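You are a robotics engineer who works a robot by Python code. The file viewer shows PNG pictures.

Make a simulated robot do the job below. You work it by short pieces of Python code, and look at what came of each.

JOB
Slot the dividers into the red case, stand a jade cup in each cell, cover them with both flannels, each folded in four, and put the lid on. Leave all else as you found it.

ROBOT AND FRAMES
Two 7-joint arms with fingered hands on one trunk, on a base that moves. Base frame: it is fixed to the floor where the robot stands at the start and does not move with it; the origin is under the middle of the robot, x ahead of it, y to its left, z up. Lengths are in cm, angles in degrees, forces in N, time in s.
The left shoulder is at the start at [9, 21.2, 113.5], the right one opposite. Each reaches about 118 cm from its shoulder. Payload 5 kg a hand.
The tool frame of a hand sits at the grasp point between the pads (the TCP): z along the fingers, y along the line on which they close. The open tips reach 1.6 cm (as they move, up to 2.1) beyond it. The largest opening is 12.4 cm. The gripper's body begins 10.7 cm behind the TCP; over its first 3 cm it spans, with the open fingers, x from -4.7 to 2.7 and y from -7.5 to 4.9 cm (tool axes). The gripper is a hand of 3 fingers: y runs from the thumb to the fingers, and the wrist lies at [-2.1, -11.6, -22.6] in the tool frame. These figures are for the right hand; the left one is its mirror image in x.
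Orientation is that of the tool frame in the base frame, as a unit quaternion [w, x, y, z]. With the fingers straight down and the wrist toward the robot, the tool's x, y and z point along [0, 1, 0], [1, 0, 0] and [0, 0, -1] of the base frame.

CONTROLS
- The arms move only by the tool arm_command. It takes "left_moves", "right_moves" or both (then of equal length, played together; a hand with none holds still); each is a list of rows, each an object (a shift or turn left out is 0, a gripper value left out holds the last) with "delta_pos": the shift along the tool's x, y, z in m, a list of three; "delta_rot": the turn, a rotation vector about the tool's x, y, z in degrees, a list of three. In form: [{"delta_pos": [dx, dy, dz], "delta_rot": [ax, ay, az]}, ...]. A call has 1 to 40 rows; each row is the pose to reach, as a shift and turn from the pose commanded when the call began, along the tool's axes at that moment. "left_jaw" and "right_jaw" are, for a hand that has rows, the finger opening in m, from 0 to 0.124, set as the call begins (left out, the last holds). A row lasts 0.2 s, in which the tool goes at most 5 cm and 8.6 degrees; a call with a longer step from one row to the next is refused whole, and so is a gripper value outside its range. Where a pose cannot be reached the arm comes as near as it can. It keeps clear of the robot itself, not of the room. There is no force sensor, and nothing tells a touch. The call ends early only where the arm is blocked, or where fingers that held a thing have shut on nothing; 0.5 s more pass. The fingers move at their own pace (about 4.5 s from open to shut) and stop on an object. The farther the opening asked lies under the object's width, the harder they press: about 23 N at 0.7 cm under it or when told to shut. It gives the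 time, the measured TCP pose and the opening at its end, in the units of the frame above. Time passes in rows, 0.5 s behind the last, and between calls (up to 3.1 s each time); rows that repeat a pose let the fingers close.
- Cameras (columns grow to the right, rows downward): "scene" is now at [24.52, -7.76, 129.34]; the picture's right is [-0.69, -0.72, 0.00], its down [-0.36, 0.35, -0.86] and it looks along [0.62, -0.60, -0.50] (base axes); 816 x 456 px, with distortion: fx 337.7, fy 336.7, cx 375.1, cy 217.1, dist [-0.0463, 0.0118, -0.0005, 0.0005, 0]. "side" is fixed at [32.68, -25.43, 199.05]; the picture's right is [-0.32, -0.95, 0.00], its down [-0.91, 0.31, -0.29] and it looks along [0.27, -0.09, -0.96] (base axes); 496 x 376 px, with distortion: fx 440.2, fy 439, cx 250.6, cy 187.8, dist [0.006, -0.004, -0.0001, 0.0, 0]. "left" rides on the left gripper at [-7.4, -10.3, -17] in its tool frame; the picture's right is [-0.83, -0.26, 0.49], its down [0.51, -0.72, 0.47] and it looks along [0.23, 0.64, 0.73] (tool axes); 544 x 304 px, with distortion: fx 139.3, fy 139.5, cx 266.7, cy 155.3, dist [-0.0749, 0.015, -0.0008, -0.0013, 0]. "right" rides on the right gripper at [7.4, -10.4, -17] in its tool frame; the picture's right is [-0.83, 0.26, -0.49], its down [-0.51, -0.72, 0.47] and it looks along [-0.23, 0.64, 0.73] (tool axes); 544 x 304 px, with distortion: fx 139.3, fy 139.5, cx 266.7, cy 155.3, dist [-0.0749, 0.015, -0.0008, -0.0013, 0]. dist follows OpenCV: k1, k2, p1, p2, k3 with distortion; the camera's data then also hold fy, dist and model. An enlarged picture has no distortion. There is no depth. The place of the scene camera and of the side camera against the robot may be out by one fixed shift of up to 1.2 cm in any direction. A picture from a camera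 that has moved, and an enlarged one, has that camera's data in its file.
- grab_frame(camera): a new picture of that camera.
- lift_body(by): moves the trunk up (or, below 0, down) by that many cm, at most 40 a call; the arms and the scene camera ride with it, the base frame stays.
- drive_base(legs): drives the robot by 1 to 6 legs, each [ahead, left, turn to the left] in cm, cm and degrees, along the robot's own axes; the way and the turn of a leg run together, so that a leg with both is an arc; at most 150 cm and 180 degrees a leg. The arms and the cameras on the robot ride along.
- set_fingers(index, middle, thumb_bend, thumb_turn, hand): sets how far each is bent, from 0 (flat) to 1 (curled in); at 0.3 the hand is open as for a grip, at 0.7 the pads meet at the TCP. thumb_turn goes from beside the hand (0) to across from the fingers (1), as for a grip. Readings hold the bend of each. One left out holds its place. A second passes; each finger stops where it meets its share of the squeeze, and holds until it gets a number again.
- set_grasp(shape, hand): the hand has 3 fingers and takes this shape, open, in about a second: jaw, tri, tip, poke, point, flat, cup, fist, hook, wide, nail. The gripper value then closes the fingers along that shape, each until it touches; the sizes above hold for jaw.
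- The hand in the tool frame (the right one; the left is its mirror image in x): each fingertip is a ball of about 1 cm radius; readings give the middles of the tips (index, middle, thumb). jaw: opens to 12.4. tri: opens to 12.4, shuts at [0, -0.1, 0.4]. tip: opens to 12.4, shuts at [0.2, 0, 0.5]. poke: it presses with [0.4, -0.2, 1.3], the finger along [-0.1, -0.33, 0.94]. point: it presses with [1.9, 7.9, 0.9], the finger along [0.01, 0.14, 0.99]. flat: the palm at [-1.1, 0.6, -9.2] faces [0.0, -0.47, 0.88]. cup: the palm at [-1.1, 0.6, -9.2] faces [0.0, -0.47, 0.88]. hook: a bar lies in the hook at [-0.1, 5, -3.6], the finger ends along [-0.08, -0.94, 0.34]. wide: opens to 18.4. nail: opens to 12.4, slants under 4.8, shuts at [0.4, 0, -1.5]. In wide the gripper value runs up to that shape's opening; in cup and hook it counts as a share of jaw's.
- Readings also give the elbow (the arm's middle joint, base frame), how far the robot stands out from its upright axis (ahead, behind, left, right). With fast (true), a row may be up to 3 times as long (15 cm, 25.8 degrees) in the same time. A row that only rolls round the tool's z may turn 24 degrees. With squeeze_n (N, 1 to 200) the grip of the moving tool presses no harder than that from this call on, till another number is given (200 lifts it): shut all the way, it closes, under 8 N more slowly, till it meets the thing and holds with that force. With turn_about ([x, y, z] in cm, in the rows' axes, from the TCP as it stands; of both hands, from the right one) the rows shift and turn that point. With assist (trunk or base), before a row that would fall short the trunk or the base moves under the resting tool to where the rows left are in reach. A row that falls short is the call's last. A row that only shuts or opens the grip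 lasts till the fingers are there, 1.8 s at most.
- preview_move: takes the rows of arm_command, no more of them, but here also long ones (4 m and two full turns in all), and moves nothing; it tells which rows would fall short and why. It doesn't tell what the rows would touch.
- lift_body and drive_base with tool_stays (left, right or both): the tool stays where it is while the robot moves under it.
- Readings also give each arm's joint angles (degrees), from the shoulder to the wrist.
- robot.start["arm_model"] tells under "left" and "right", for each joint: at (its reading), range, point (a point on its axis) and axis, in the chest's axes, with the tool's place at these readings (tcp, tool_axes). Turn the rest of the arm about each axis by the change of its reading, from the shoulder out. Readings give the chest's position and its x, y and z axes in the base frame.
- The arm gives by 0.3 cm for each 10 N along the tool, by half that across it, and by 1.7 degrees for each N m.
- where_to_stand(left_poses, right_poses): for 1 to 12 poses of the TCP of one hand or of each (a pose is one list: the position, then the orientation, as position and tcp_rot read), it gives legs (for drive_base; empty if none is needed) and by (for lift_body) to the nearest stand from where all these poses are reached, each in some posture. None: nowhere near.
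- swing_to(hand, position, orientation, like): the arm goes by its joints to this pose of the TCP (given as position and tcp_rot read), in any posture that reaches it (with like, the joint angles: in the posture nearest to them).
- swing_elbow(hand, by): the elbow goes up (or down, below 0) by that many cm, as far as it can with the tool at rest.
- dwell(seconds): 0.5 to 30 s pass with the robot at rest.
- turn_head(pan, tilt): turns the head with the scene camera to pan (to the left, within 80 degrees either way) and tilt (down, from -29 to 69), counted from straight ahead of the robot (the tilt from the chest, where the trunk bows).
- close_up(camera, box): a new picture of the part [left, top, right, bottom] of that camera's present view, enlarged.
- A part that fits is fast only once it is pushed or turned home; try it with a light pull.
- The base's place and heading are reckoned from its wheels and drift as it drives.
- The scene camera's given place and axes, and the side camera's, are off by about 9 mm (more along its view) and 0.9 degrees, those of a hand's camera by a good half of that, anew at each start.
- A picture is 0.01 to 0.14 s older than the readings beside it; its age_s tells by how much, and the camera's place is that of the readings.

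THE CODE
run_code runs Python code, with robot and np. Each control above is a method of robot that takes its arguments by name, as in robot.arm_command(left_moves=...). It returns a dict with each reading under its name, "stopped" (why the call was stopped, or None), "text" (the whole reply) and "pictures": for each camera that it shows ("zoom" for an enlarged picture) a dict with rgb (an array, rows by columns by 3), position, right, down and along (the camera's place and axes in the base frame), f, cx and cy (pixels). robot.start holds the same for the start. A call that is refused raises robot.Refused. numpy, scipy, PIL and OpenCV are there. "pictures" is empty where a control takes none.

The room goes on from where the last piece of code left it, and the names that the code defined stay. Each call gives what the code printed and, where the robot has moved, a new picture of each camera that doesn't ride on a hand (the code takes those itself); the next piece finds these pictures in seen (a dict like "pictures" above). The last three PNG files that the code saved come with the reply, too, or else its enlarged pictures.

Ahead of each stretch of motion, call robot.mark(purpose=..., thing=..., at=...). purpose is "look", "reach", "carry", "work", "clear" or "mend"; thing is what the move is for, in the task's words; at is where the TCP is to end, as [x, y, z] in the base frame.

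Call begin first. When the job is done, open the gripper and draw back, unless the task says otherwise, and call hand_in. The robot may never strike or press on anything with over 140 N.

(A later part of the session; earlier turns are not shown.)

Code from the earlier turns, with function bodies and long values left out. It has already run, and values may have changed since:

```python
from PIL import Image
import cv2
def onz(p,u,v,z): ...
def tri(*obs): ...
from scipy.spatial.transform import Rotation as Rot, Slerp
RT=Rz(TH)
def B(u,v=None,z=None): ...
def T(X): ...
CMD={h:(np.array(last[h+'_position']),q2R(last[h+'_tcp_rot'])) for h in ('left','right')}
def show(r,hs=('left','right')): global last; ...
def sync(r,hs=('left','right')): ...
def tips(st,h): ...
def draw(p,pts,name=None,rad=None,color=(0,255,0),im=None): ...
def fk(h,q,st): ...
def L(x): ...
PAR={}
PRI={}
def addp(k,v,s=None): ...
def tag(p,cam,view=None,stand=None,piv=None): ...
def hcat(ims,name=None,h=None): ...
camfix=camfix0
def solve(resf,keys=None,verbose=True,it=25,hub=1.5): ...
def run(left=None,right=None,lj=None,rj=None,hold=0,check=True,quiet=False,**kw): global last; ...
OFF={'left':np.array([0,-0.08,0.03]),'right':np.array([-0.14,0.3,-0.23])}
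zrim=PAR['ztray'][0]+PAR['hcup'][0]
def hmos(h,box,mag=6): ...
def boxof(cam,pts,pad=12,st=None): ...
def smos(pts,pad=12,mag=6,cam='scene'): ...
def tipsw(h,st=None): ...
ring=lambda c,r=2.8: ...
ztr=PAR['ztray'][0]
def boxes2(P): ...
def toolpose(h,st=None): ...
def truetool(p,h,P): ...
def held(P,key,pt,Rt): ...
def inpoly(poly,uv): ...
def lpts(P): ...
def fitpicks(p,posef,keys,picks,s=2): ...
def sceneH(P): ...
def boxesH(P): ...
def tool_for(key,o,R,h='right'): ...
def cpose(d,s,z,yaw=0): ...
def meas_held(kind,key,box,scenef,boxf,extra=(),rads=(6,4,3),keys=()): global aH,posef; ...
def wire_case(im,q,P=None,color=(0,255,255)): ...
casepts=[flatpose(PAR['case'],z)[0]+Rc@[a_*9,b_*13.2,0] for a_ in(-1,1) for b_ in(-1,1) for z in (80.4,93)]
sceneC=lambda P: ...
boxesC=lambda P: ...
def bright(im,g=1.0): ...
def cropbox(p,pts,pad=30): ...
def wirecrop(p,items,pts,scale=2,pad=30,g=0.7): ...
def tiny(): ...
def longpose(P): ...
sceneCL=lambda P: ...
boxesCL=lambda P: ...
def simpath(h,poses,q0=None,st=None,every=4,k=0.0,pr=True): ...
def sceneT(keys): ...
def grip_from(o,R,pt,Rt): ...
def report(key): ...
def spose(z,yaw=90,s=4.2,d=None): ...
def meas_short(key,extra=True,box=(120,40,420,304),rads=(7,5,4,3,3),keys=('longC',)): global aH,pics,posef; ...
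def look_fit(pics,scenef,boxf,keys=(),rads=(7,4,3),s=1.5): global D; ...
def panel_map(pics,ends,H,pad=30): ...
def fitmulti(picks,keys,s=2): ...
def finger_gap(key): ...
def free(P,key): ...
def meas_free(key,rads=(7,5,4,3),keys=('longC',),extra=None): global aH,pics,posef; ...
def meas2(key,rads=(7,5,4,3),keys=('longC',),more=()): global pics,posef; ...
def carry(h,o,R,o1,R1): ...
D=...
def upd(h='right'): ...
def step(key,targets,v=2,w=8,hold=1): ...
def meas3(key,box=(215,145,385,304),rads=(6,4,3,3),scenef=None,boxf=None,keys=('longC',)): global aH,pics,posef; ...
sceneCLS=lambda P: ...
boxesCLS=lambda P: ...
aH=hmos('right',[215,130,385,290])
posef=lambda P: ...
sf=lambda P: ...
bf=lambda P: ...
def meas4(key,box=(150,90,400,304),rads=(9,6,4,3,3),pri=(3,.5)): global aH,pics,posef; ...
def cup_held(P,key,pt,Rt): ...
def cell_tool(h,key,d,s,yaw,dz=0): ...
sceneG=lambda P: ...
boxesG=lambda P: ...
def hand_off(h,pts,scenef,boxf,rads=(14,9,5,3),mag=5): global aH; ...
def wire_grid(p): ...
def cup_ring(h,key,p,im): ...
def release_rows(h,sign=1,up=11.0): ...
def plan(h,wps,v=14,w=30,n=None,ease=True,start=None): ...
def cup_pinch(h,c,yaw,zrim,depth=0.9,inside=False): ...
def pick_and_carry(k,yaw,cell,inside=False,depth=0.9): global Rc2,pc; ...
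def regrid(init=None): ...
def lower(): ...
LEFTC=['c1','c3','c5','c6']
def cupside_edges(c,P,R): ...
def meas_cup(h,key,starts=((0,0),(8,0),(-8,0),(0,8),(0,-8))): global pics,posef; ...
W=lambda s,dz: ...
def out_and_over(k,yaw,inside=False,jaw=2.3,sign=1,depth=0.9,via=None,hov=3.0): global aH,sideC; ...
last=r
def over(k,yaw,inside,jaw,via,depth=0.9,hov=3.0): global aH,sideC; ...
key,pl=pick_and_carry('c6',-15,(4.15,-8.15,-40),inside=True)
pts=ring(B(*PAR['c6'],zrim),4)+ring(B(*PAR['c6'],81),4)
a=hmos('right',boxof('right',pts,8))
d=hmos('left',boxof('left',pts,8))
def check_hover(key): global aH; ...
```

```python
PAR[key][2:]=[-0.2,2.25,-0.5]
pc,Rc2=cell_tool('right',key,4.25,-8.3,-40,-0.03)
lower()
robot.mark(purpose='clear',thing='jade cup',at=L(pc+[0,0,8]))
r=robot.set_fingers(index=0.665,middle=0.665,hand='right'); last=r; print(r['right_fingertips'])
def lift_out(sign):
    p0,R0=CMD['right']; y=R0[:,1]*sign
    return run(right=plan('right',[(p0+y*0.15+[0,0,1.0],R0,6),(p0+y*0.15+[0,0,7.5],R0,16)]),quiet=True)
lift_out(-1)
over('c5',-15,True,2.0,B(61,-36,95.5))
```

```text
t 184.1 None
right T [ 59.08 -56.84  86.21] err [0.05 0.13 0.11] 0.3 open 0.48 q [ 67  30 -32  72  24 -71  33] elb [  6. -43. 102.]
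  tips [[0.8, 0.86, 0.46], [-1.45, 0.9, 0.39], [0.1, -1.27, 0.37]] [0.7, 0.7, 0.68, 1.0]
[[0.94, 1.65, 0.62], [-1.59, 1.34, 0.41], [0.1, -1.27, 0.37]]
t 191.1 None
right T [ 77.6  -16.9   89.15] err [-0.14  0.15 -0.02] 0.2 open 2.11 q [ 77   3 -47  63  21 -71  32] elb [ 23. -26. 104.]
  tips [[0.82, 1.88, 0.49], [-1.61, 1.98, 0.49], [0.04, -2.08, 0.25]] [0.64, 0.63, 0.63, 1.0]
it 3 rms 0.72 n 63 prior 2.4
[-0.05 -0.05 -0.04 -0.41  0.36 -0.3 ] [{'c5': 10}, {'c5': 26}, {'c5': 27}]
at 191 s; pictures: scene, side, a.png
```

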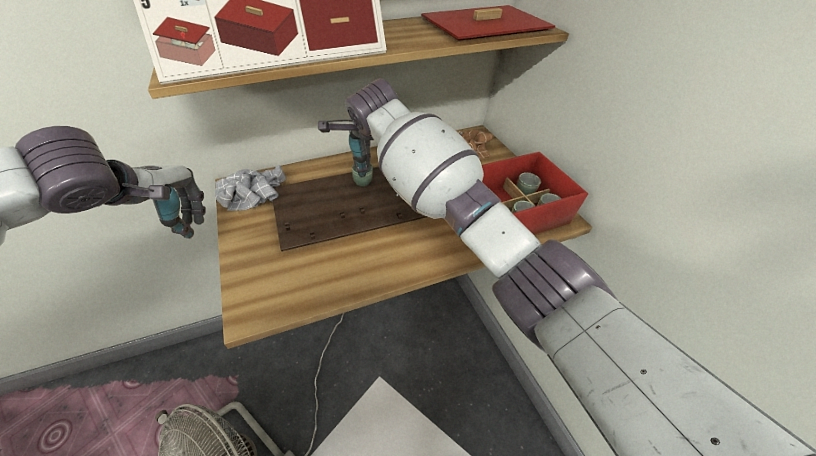

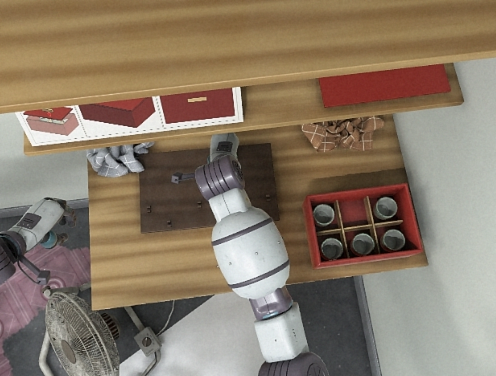

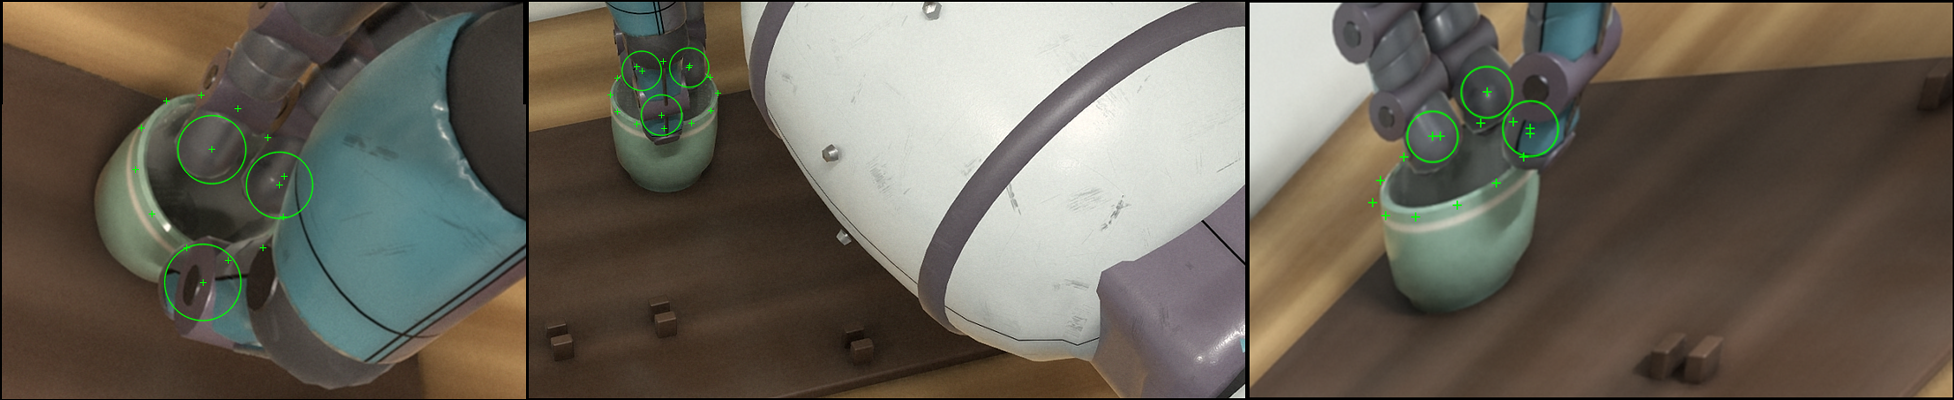

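```python
OFF['right']=np.array([-0.44,0.5,-0.35])
key,pl=pick_and_carry('c5',-15,(4.25,0,-38),inside=True); LEFTC.remove('c5')
r=run(right=pl)
PAR[key][2:]=[-0.25,2.25,-0.5]
check_hover(key)
```

```text
t 194.6 None
right T [ 77.73 -16.93  86.17] err [-0.11  0.1   0.01] 0.3 open 1.12 q [ 76   2 -48  61  20 -68  32] elb [ 23. -25. 103.]
  tips [[0.81, 1.71, 0.48], [-1.44, 1.59, 0.31], [0.11, -0.72, 0.18]] [0.66, 0.66, 0.72, 1.0]
   17 [ 59. -48.  97.] [ 70  30 -32  87  25 -86  37] m 29 e 0.0 elb [  7. -43. 104.] wr [ 49. -43. 120.]
   23 [ 59. -48.  86.] [ 64  29 -34  82  21 -76  39] m 39 e 0.0 elb [  5. -41. 100.] wr [ 49. -43. 109.]
t 198.5 None
right T [ 59.04 -48.41  97.36] err [0.09 0.03 0.  ] 0.2 open 1.04 q [ 71  30 -33  87  25 -86  38] elb [  7. -43. 104.]
  tips [[0.81, 1.71, 0.48], [-1.46, 1.67, 0.43], [0.01, -0.67, 0.16]] [0.66, 0.66, 0.72, 1.0]
it 3 rms 0.36 n 124 prior 1.5
[-0.08  0.17  0.02 -0.25  0.5  -0.32] [-0.    0.02 -0.01  0.   -0.01  0.02] [39, 85]
at 199 s; pictures: scene, side, a.png
```

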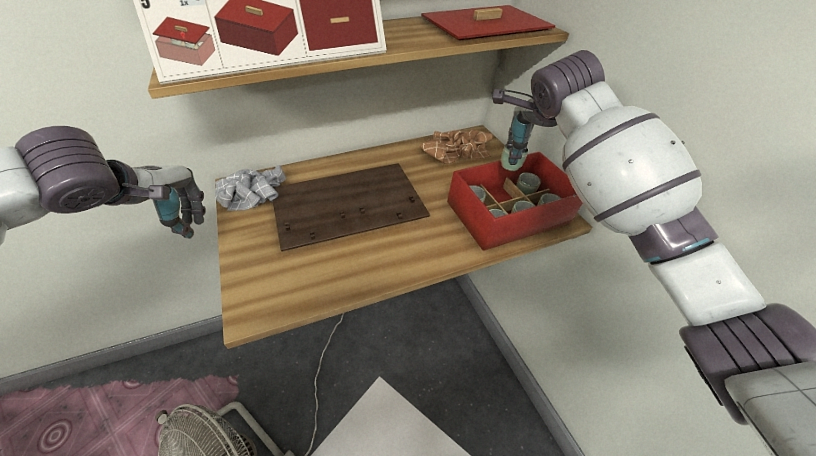

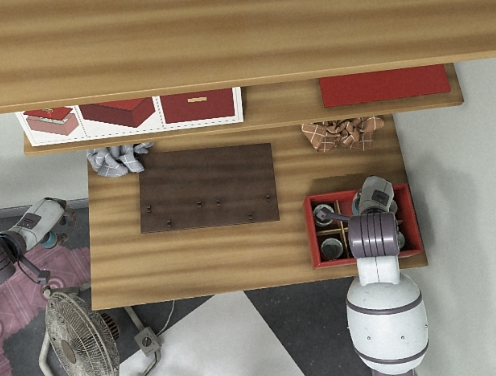

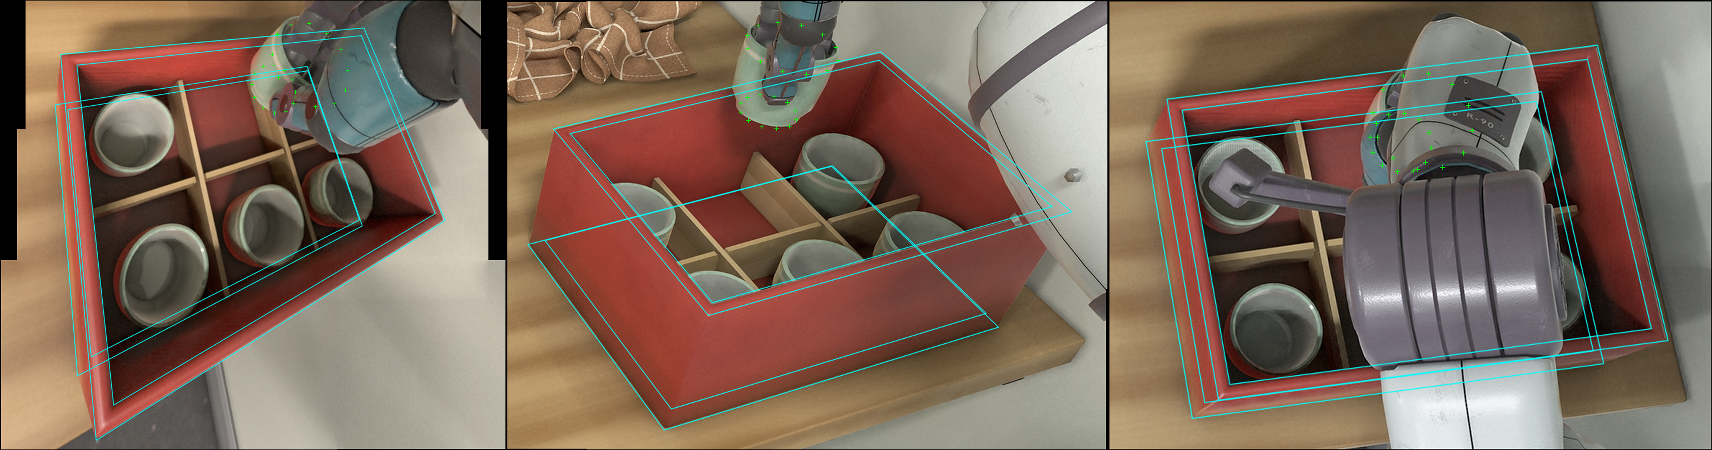

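```python
PAR[key][2:]=[-0.2,2.9,-0.55]
pc,Rc2=cell_tool('right',key,4.2,0,-38,-0.0)
lower()
robot.mark(purpose='clear',thing='jade cup',at=L(pc+[0,0,8]))
r=robot.set_fingers(index=0.63,middle=0.63,hand='right'); last=r; print(r['right_fingertips'])
lift_out(-1)
brownpts=[B(u,v,z) for u in (72,92) for v in (-36,-66) for z in (80.4,85)]
greypts=[B(u,v,z) for u in (76,95) for v in (-2,23) for z in (80.4,86)]
Fb=smos(brownpts,3); Fg=smos(greypts,3); Fgl=hmos('left',boxof('left',greypts,5)); Fbr=hmos('right',boxof('right',brownpts,5))
Sb=smos(brownpts,2,cam='side'); Sg=smos(greypts,2,cam='side')
hcat([Fb['rgb'],Sb['rgb']],'a.png',480); hcat([Fg['rgb'],Sg['rgb']],'b.png',480); hcat([Fbr['rgb'],Fgl['rgb']],'c.png',520);
```

```text
t 201.0 None
right T [ 58.36 -48.29  86.12] err [-0.02  0.07  0.13] 0.4 open 1.0 q [ 63  29 -34  83  21 -76  39] elb [  4. -41.  99.]
  tips [[0.81, 1.71, 0.48], [-1.51, 1.59, 0.4], [-0.02, -0.73, 0.31]] [0.66, 0.67, 0.71, 1.0]
[[0.94, 2.11, 0.4], [-1.54, 1.87, 0.53], [-0.06, -0.72, 0.35]]
at 204 s; pictures: scene, side, a.png, b.png, c.png
```

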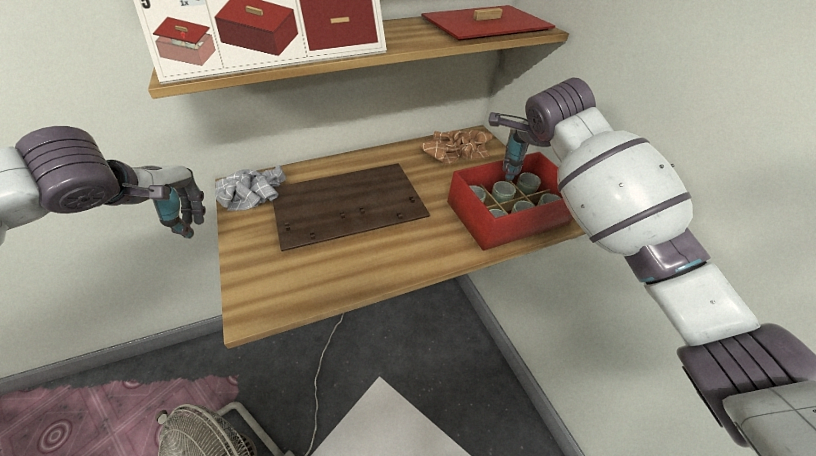

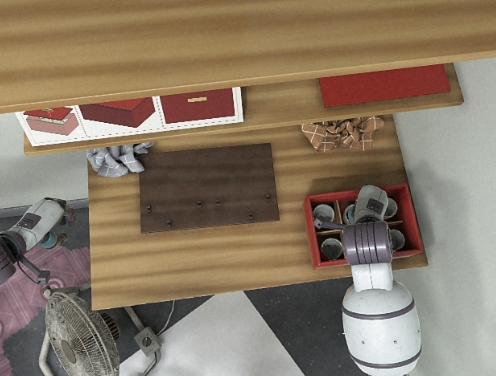

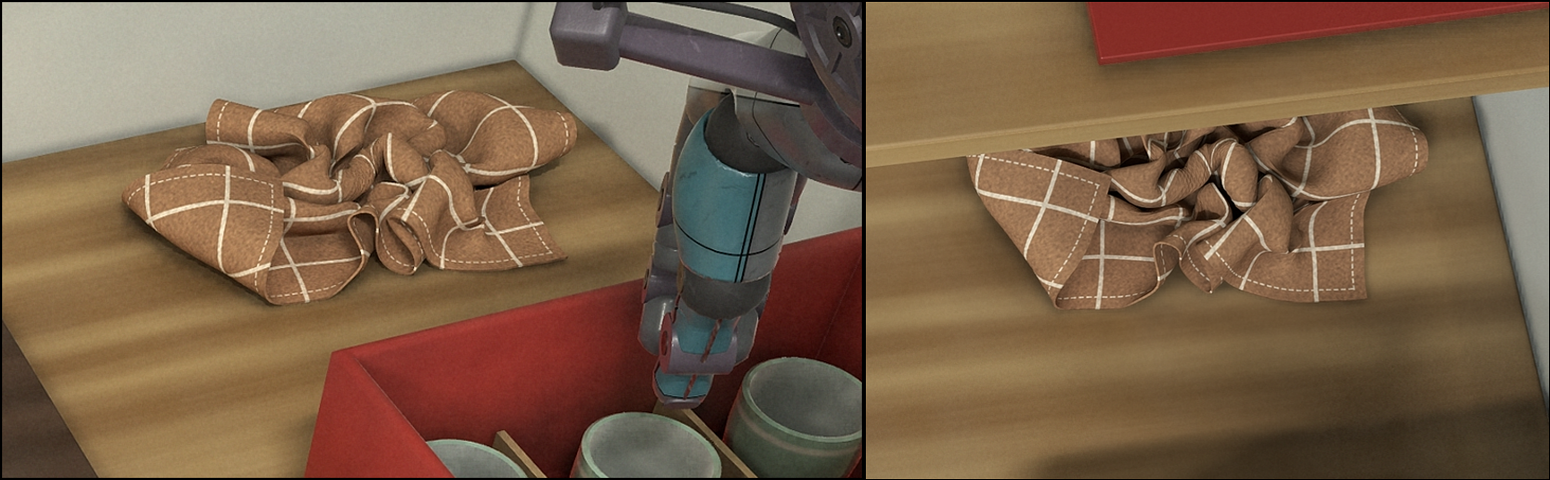

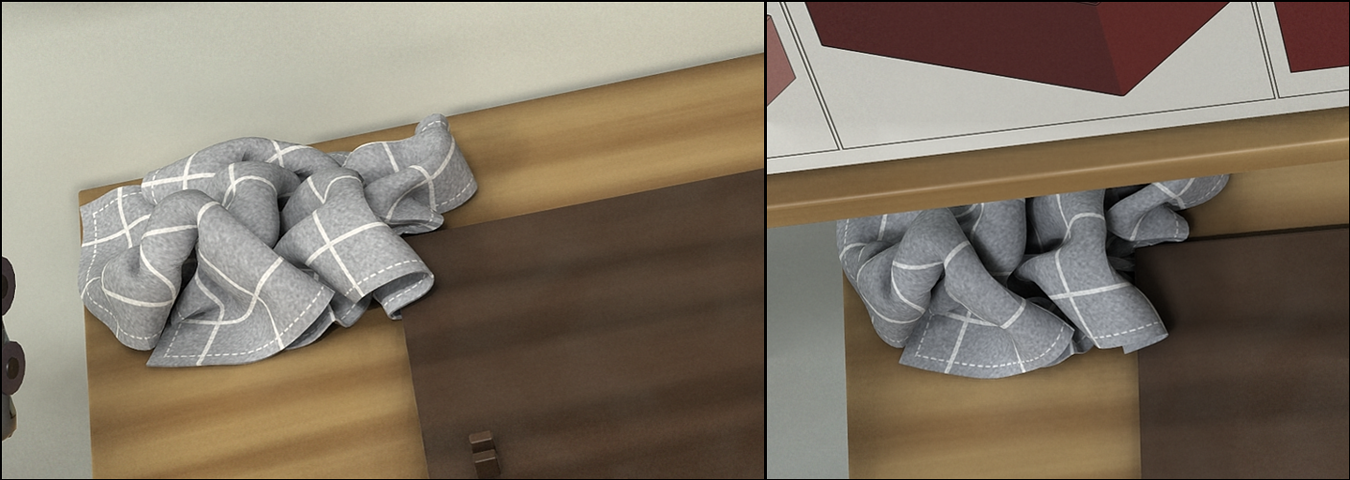

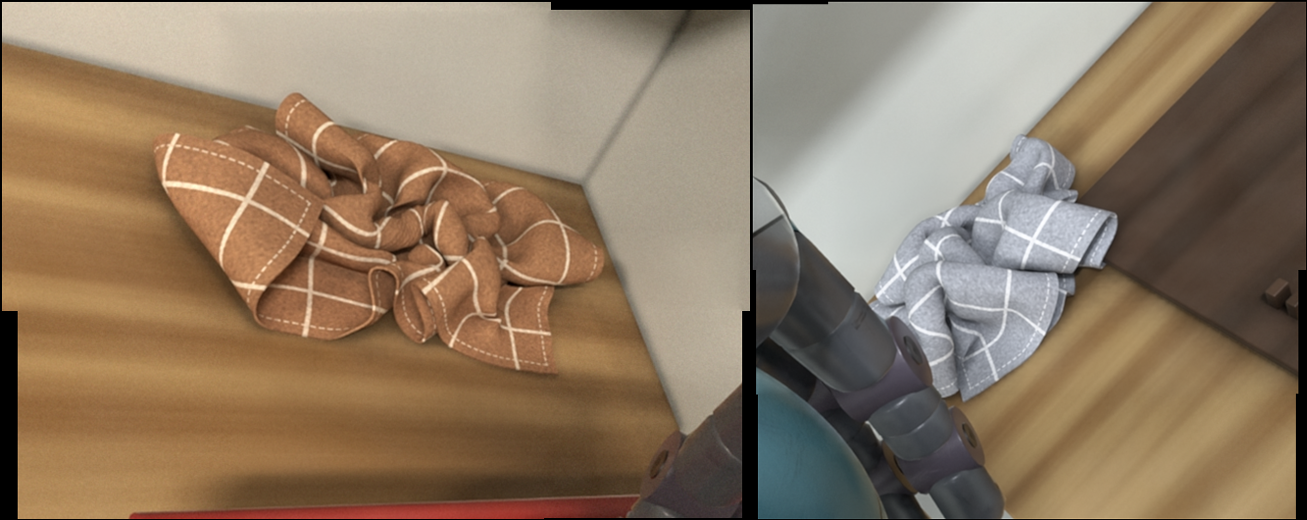

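```python
def pmap(ps,H):
    out=[];x=0
    for p in ps:
        h,w=p['rgb'].shape[:2]; s=H/h; W=int(w*s); out.append((x,x+W,s,p)); x+=W
    def f(u,v):
        for a_,b_,s,p in out:
            if a_<=u<b_: return camfix(p),(u-a_+.5)/s-.5,(v+.5)/s-.5
    return f
A_=pmap([Fb,Sb],480);B_=pmap([Fg,Sg],480);C_=pmap([Fbr,Fgl],520)
def T3(*o):
    X,e=tri(*o); return T(X),e
for n,o in {'b corner1':(A_(567,260),A_(1366,298),C_(557,374)),'b edge line1':(A_(551,267),A_(1317,302),C_(518,370)),'b cross1':(A_(503,233),A_(1313,249),C_(510,329)),'b edge line1b':(A_(544,223),A_(1365,246),C_(549,336)),
 'b corner2':(A_(281,183),A_(1110,177),C_(323,200)),'b cross2':(A_(226,201),A_(1047,205),C_(246,202)),'b edge2':(A_(228,166),A_(1060,160),C_(267,163)),'b edge2b':(A_(284,212),A_(1098,219),C_(309,234)),'b edge2 next':(A_(148,174),A_(981,154),C_(177,135)),'b cross3':(A_(149,220),A_(1000,193),C_(165,184)),
 'g corner1':(B_(148,366),B_(900,363),C_(964,401)),'g edge1':(B_(199,366),B_(947,374),C_(996,381)),'g edge2':(B_(280,351),B_(1024,373),C_(1045,335)),'g cross1':(B_(220,323),B_(966,317),C_(992,349))}.items(): print(n,*T3(*o))
# table and tray outline
q=camfix(tag(dict(seen['scene']),'scene')); print('tray',[T(onz(q,*p,ztr)) for p in [(281,248),(428,214),(398,164),(272,186)]],'table',[T(onz(q,*p,80.4)) for p in [(224,343),(215,179),(485,125)]])
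```

```text
b corner1 [ 78.7  -59.7   80.53] [0.13, 0.08, 0.21]
b edge line1 [ 78.25 -57.21  81.1 ] [0.99, 0.39, 0.61]
b cross1 [ 81.57 -57.47  80.76] [0.3, 0.04, 0.26]
b edge line1b [ 81.53 -60.13  80.67] [0.08, 0.12, 0.2]
b corner2 [ 85.85 -46.78  83.58] [0.24, 0.07, 0.27]
b cross2 [ 84.56 -43.06  83.99] [0.08, 0.18, 0.17]
b edge2 [ 86.72 -44.14  84.5 ] [0.14, 0.08, 0.17]
b edge2b [ 83.67 -45.79  83.41] [0.18, 0.06, 0.21]
b edge2 next [ 87.72 -40.33  84.2 ] [0.11, 0.05, 0.15]
b cross3 [ 86.38 -40.4   82.42] [0.45, 0.9, 0.51]
g corner1 [81.16 19.33 80.43] [0.11, 0.09, 0.2]
g edge1 [80.3  17.07 80.48] [0.1, 0.06, 0.16]
g edge2 [79.69 13.21 80.84] [0.15, 0.1, 0.22]
g cross1 [83.07 15.87 80.28] [0.23, 0.3, 0.51]
tray [array([63.22,  7.95, 81.28]), array([ 61.85, -29.38,  81.28]), array([ 83.84, -30.18,  81.28]), array([86.24,  6.84, 81.28])] table [array([44.3 , 22.11, 80.4 ]), array([96.08, 22.18, 80.4 ]), array([ 95.78, -68.6 ,  80.4 ])]
at 204 s; pictures: none, as the robot has not moved
```

```python
robot.mark(purpose='reach',thing='grey flannel',at=L(B(82.5,17.5,81.8)))
r=robot.drive_base(legs=[[0.9,-3.9,24]],tool_stays='both'); show(r); sync(r)
r=robot.turn_head(pan=-17,tilt=49); last=r
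print(fk('left',last['left_joint angles'],last)[2][1]@RT,fk('right',last['right_joint angles'],last)[2][1]@RT)
```

```text
t 207.7 stopped None base [-7.95, 10.59, -13.4] chest [-4.31, 9.94, 130.21] out [80.0, 26.0, 64.0, 70.0]
left T [63.08 22.78 94.99] open 1.48 q [75.4, 48.0, -58.3, 110.9, 47.3, -70.6, 36.8] elbow [ 26.  63. 111.]
right T [ 58.01 -48.42  93.49] open 1.44 q [39.8, 57.8, -11.0, 104.3, 31.9, -83.3, 52.7] elbow [  6. -53. 106.]
[ -3.95  29.92 129.47] [ -4.91 -12.41 129.47]
at 209 s; pictures: scene, side
```

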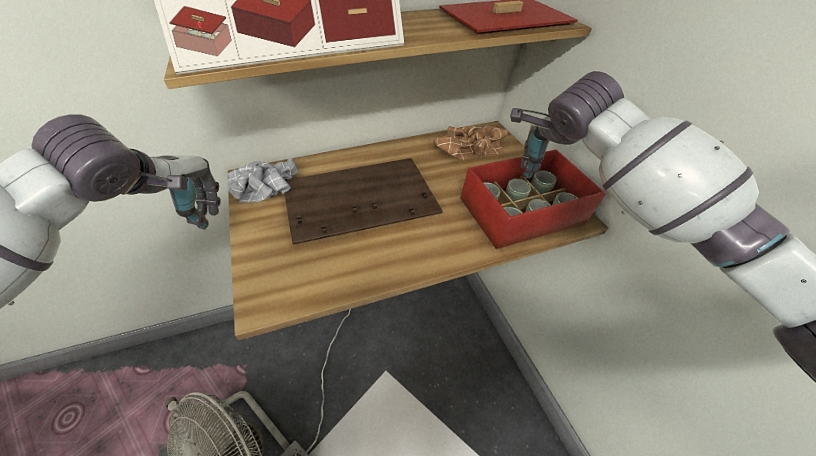

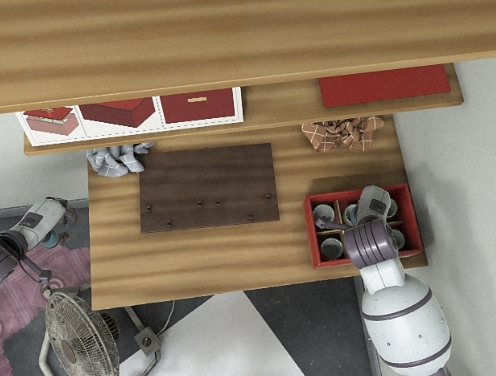

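```python
import inspect
pics={c:robot.grab_frame(camera=c)['pictures'][c] for c in ('scene','side','left','right')}
Image.fromarray(cv2.resize(pics['scene']['rgb'],None,fx=2,fy=2,interpolation=cv2.INTER_CUBIC)).save('a.png')
Image.fromarray(cv2.resize(pics['side']['rgb'],None,fx=3,fy=3,interpolation=cv2.INTER_CUBIC)).save('b.png')
hcat([pics['left']['rgb'],pics['right']['rgb']],'c.png',500)
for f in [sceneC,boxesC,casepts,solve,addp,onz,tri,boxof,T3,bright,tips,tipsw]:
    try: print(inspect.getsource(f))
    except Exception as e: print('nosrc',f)
```

```text
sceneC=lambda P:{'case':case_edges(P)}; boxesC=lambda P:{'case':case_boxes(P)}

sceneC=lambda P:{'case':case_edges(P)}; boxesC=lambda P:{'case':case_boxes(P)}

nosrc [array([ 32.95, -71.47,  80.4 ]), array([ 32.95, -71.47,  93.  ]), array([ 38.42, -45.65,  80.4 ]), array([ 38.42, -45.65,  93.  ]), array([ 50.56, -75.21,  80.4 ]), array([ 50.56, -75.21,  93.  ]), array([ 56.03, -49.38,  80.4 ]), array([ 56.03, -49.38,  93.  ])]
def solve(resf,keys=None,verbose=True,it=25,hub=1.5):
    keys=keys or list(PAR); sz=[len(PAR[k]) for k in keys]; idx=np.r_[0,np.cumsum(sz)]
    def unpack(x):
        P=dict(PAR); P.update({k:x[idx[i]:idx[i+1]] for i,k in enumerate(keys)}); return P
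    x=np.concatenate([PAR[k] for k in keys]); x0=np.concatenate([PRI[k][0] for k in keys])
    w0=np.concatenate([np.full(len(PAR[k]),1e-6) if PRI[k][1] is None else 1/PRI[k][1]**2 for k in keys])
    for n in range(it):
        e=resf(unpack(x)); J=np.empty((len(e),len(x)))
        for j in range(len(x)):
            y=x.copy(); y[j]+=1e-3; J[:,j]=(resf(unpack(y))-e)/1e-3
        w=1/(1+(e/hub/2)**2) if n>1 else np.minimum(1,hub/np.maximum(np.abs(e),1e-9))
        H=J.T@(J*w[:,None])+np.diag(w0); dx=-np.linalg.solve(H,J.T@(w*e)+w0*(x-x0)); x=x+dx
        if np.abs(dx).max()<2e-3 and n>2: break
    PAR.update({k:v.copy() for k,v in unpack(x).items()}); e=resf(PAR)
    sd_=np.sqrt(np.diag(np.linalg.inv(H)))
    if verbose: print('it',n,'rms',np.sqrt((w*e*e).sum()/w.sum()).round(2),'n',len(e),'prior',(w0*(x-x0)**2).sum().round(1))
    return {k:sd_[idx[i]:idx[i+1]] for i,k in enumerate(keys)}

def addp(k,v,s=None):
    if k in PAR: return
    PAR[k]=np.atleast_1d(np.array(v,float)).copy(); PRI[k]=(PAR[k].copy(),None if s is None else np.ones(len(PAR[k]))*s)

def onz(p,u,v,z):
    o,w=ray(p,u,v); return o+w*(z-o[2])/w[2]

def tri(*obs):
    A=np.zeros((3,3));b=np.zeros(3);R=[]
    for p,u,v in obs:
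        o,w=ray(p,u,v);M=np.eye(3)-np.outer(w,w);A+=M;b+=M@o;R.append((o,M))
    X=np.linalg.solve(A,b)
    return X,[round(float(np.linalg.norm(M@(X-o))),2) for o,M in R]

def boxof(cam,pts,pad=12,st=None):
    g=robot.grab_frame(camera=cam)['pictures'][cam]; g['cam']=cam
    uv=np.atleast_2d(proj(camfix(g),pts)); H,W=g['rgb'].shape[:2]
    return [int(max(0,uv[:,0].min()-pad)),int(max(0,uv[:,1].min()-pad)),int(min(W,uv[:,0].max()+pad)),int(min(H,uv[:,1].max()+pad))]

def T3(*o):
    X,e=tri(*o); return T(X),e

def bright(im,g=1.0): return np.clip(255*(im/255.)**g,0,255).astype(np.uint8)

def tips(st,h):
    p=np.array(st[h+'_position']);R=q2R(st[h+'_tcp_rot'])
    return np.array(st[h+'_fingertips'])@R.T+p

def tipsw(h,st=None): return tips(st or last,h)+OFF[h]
at 209 s; pictures: a.png, b.png, c.png
```

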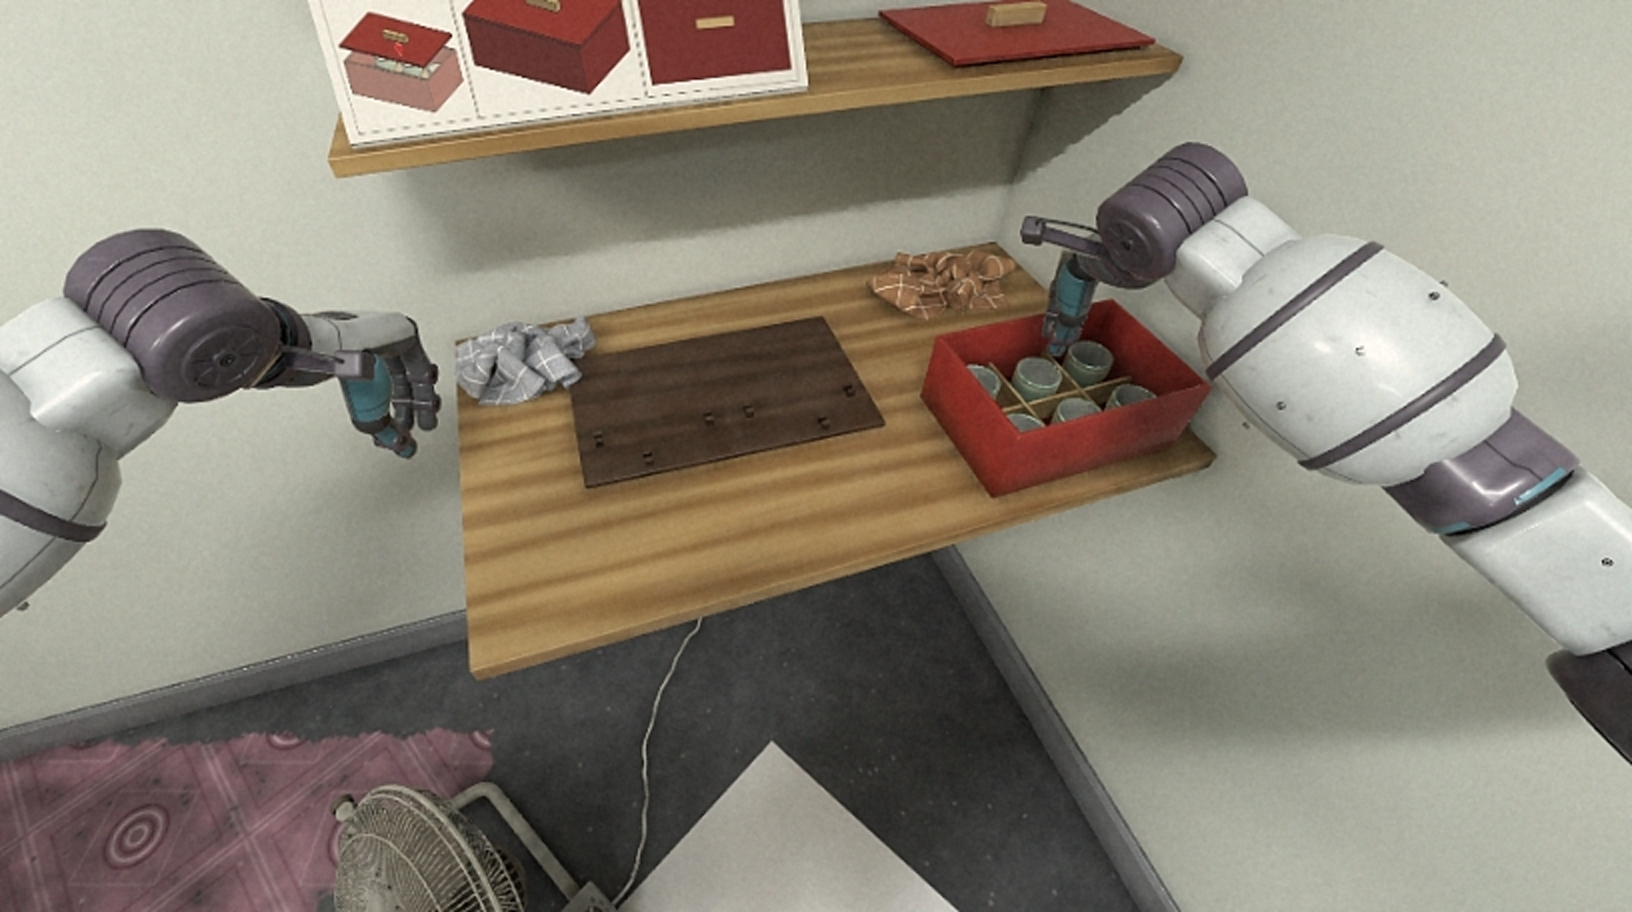

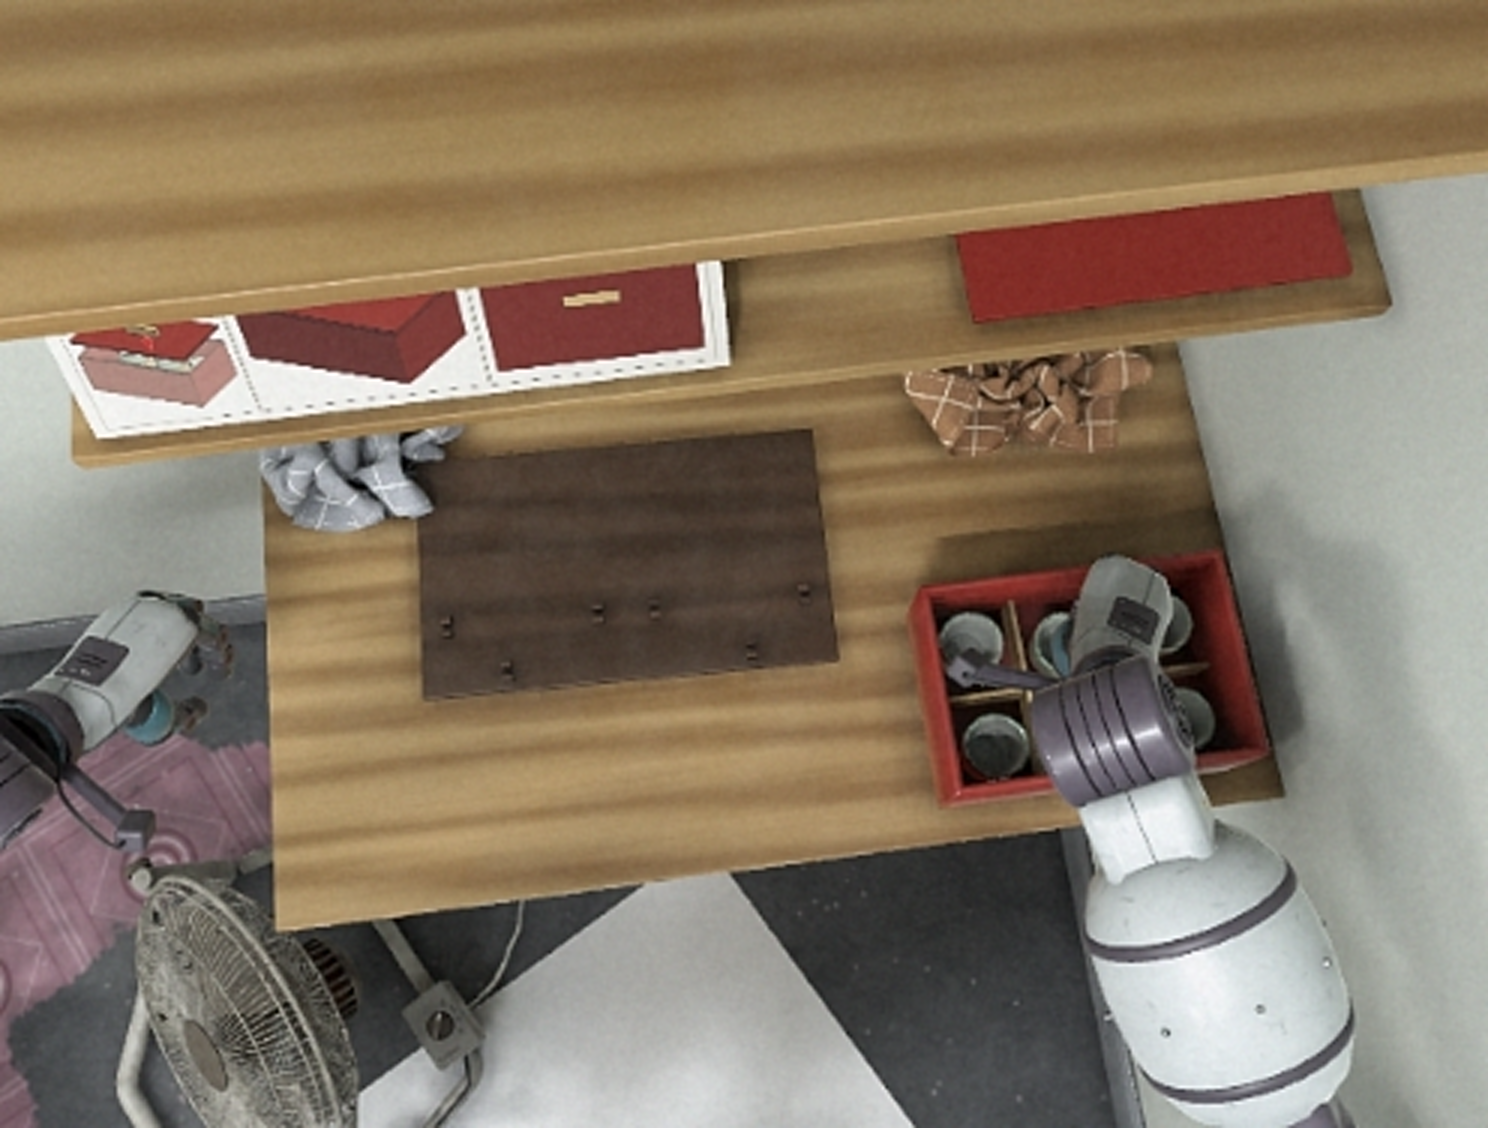

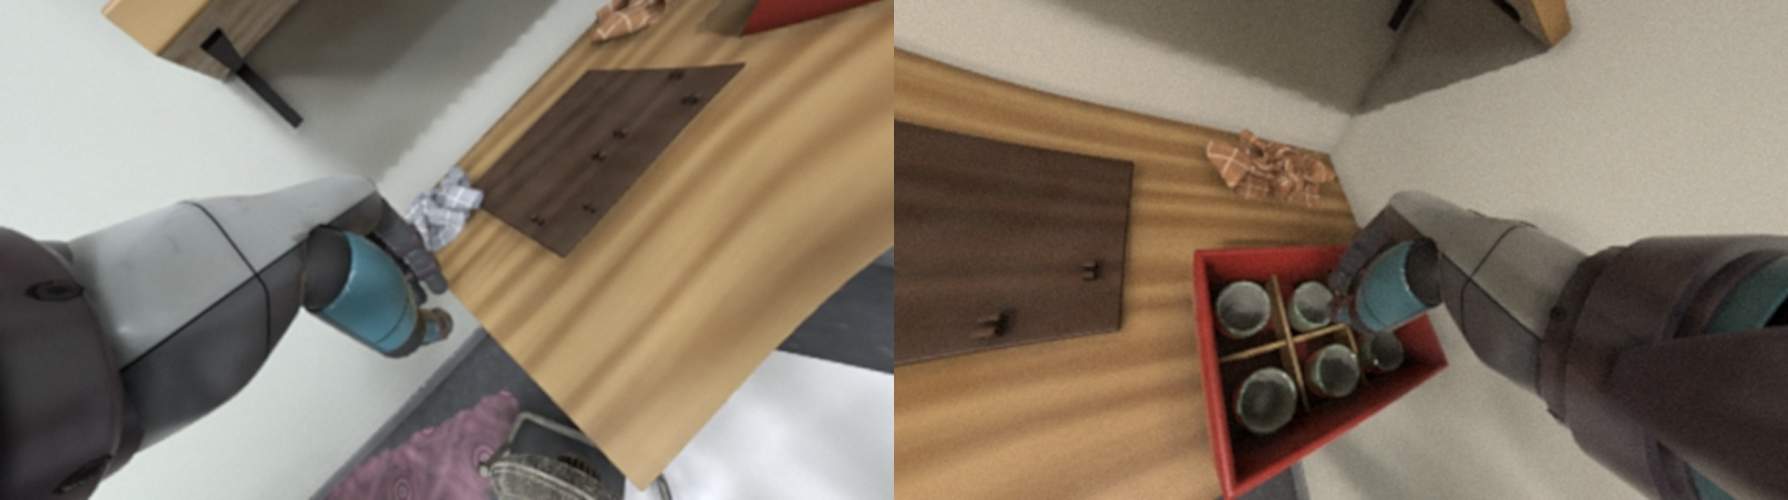

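```python
addp('standE',np.zeros(3),[.6,.6,.6])
pS=smos(casepts,10,5); pS['stand']='standE'
pR=hmos('right',[170,140,345,304],4); pR['stand']='standE'
SD=look_fit([pS,pR],sceneC,boxesC,keys=['standE'],rads=(14,8,5,3))
print(PAR['standE'],SD['standE'],PAR[pS['view']],PAR[pR['view']])
hcat([wire_case(p['rgb'].copy(),camfix(p)) for p in (pS,pR)],'a.png',700)
pT=smos([B(44.3,22.1,80.4),B(86,8,81),B(62,-30,81),B(84,-30,81)],10,3); pT['stand']='standE'
pts=[B(63.2,8.0,81.28),B(61.9,-29.4,81.28),B(83.8,-30.2,81.28),B(86.2,6.8,81.28),B(44.3,22.1,80.4)]
draw(camfix(pT),pts,'b.png')
```

```text
it 3 rms 0.32 n 128 prior 7.1
[ 0.01 -0.07 -0.05] [0.12 0.09 0.09] [ 0.02 -0.    0.05  0.02  0.02  0.  ] [-0.28  0.05 -0.23 -0.36  0.25 -0.25]
at 209 s; pictures: a.png, b.png
```

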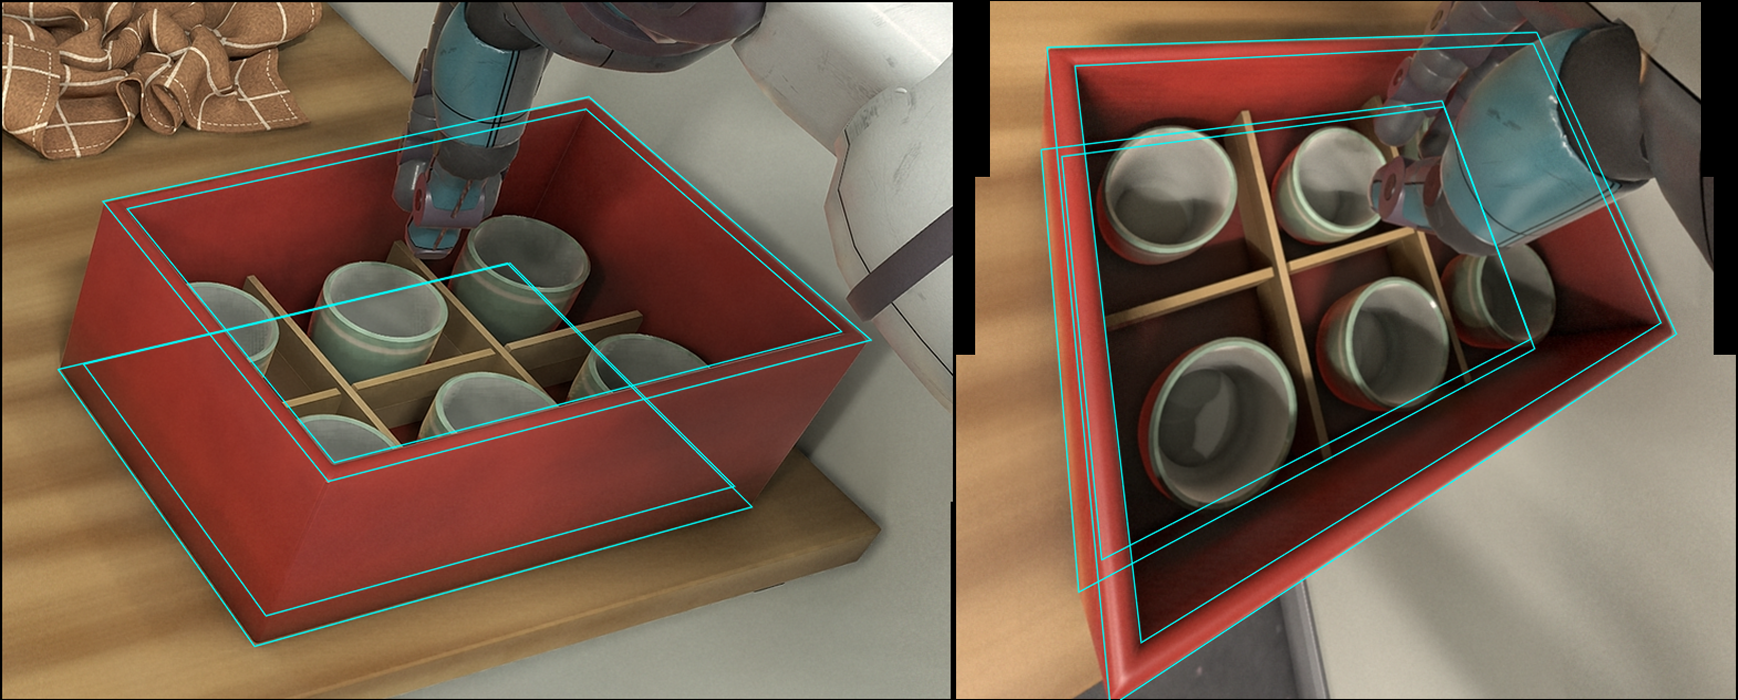

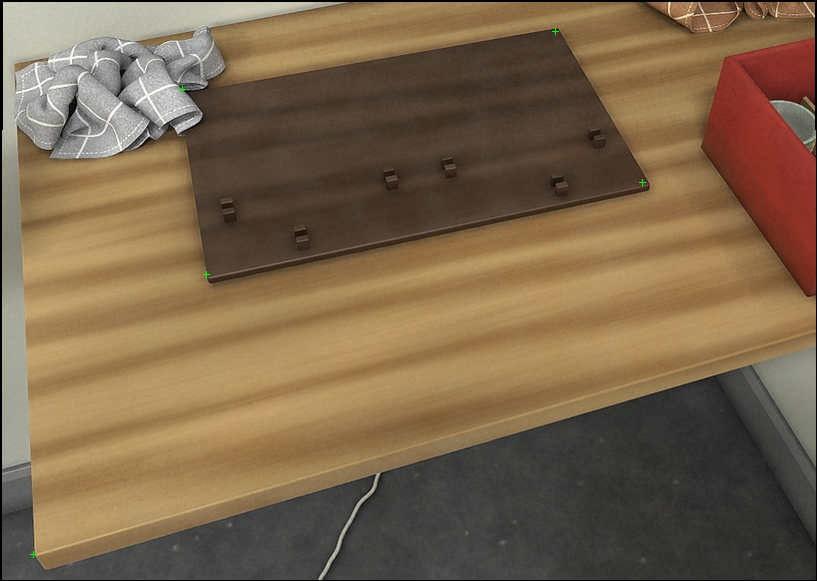

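```python
g1=smos(greypts,6,6); g2_=smos(greypts,6,6,'side'); g3=hmos('left',[235,90,310,165],6)
for p in (g1,g2_,g3): print(p['rgb'].shape)
hcat([g1['rgb']],'a.png',900); hcat([g2_['rgb']],'b.png',900); hcat([g3['rgb']],'c.png',800)
```

```text
(536, 816, 3)
(547, 656, 3)
(451, 546, 3)
at 209 s; pictures: a.png, b.png, c.png
```

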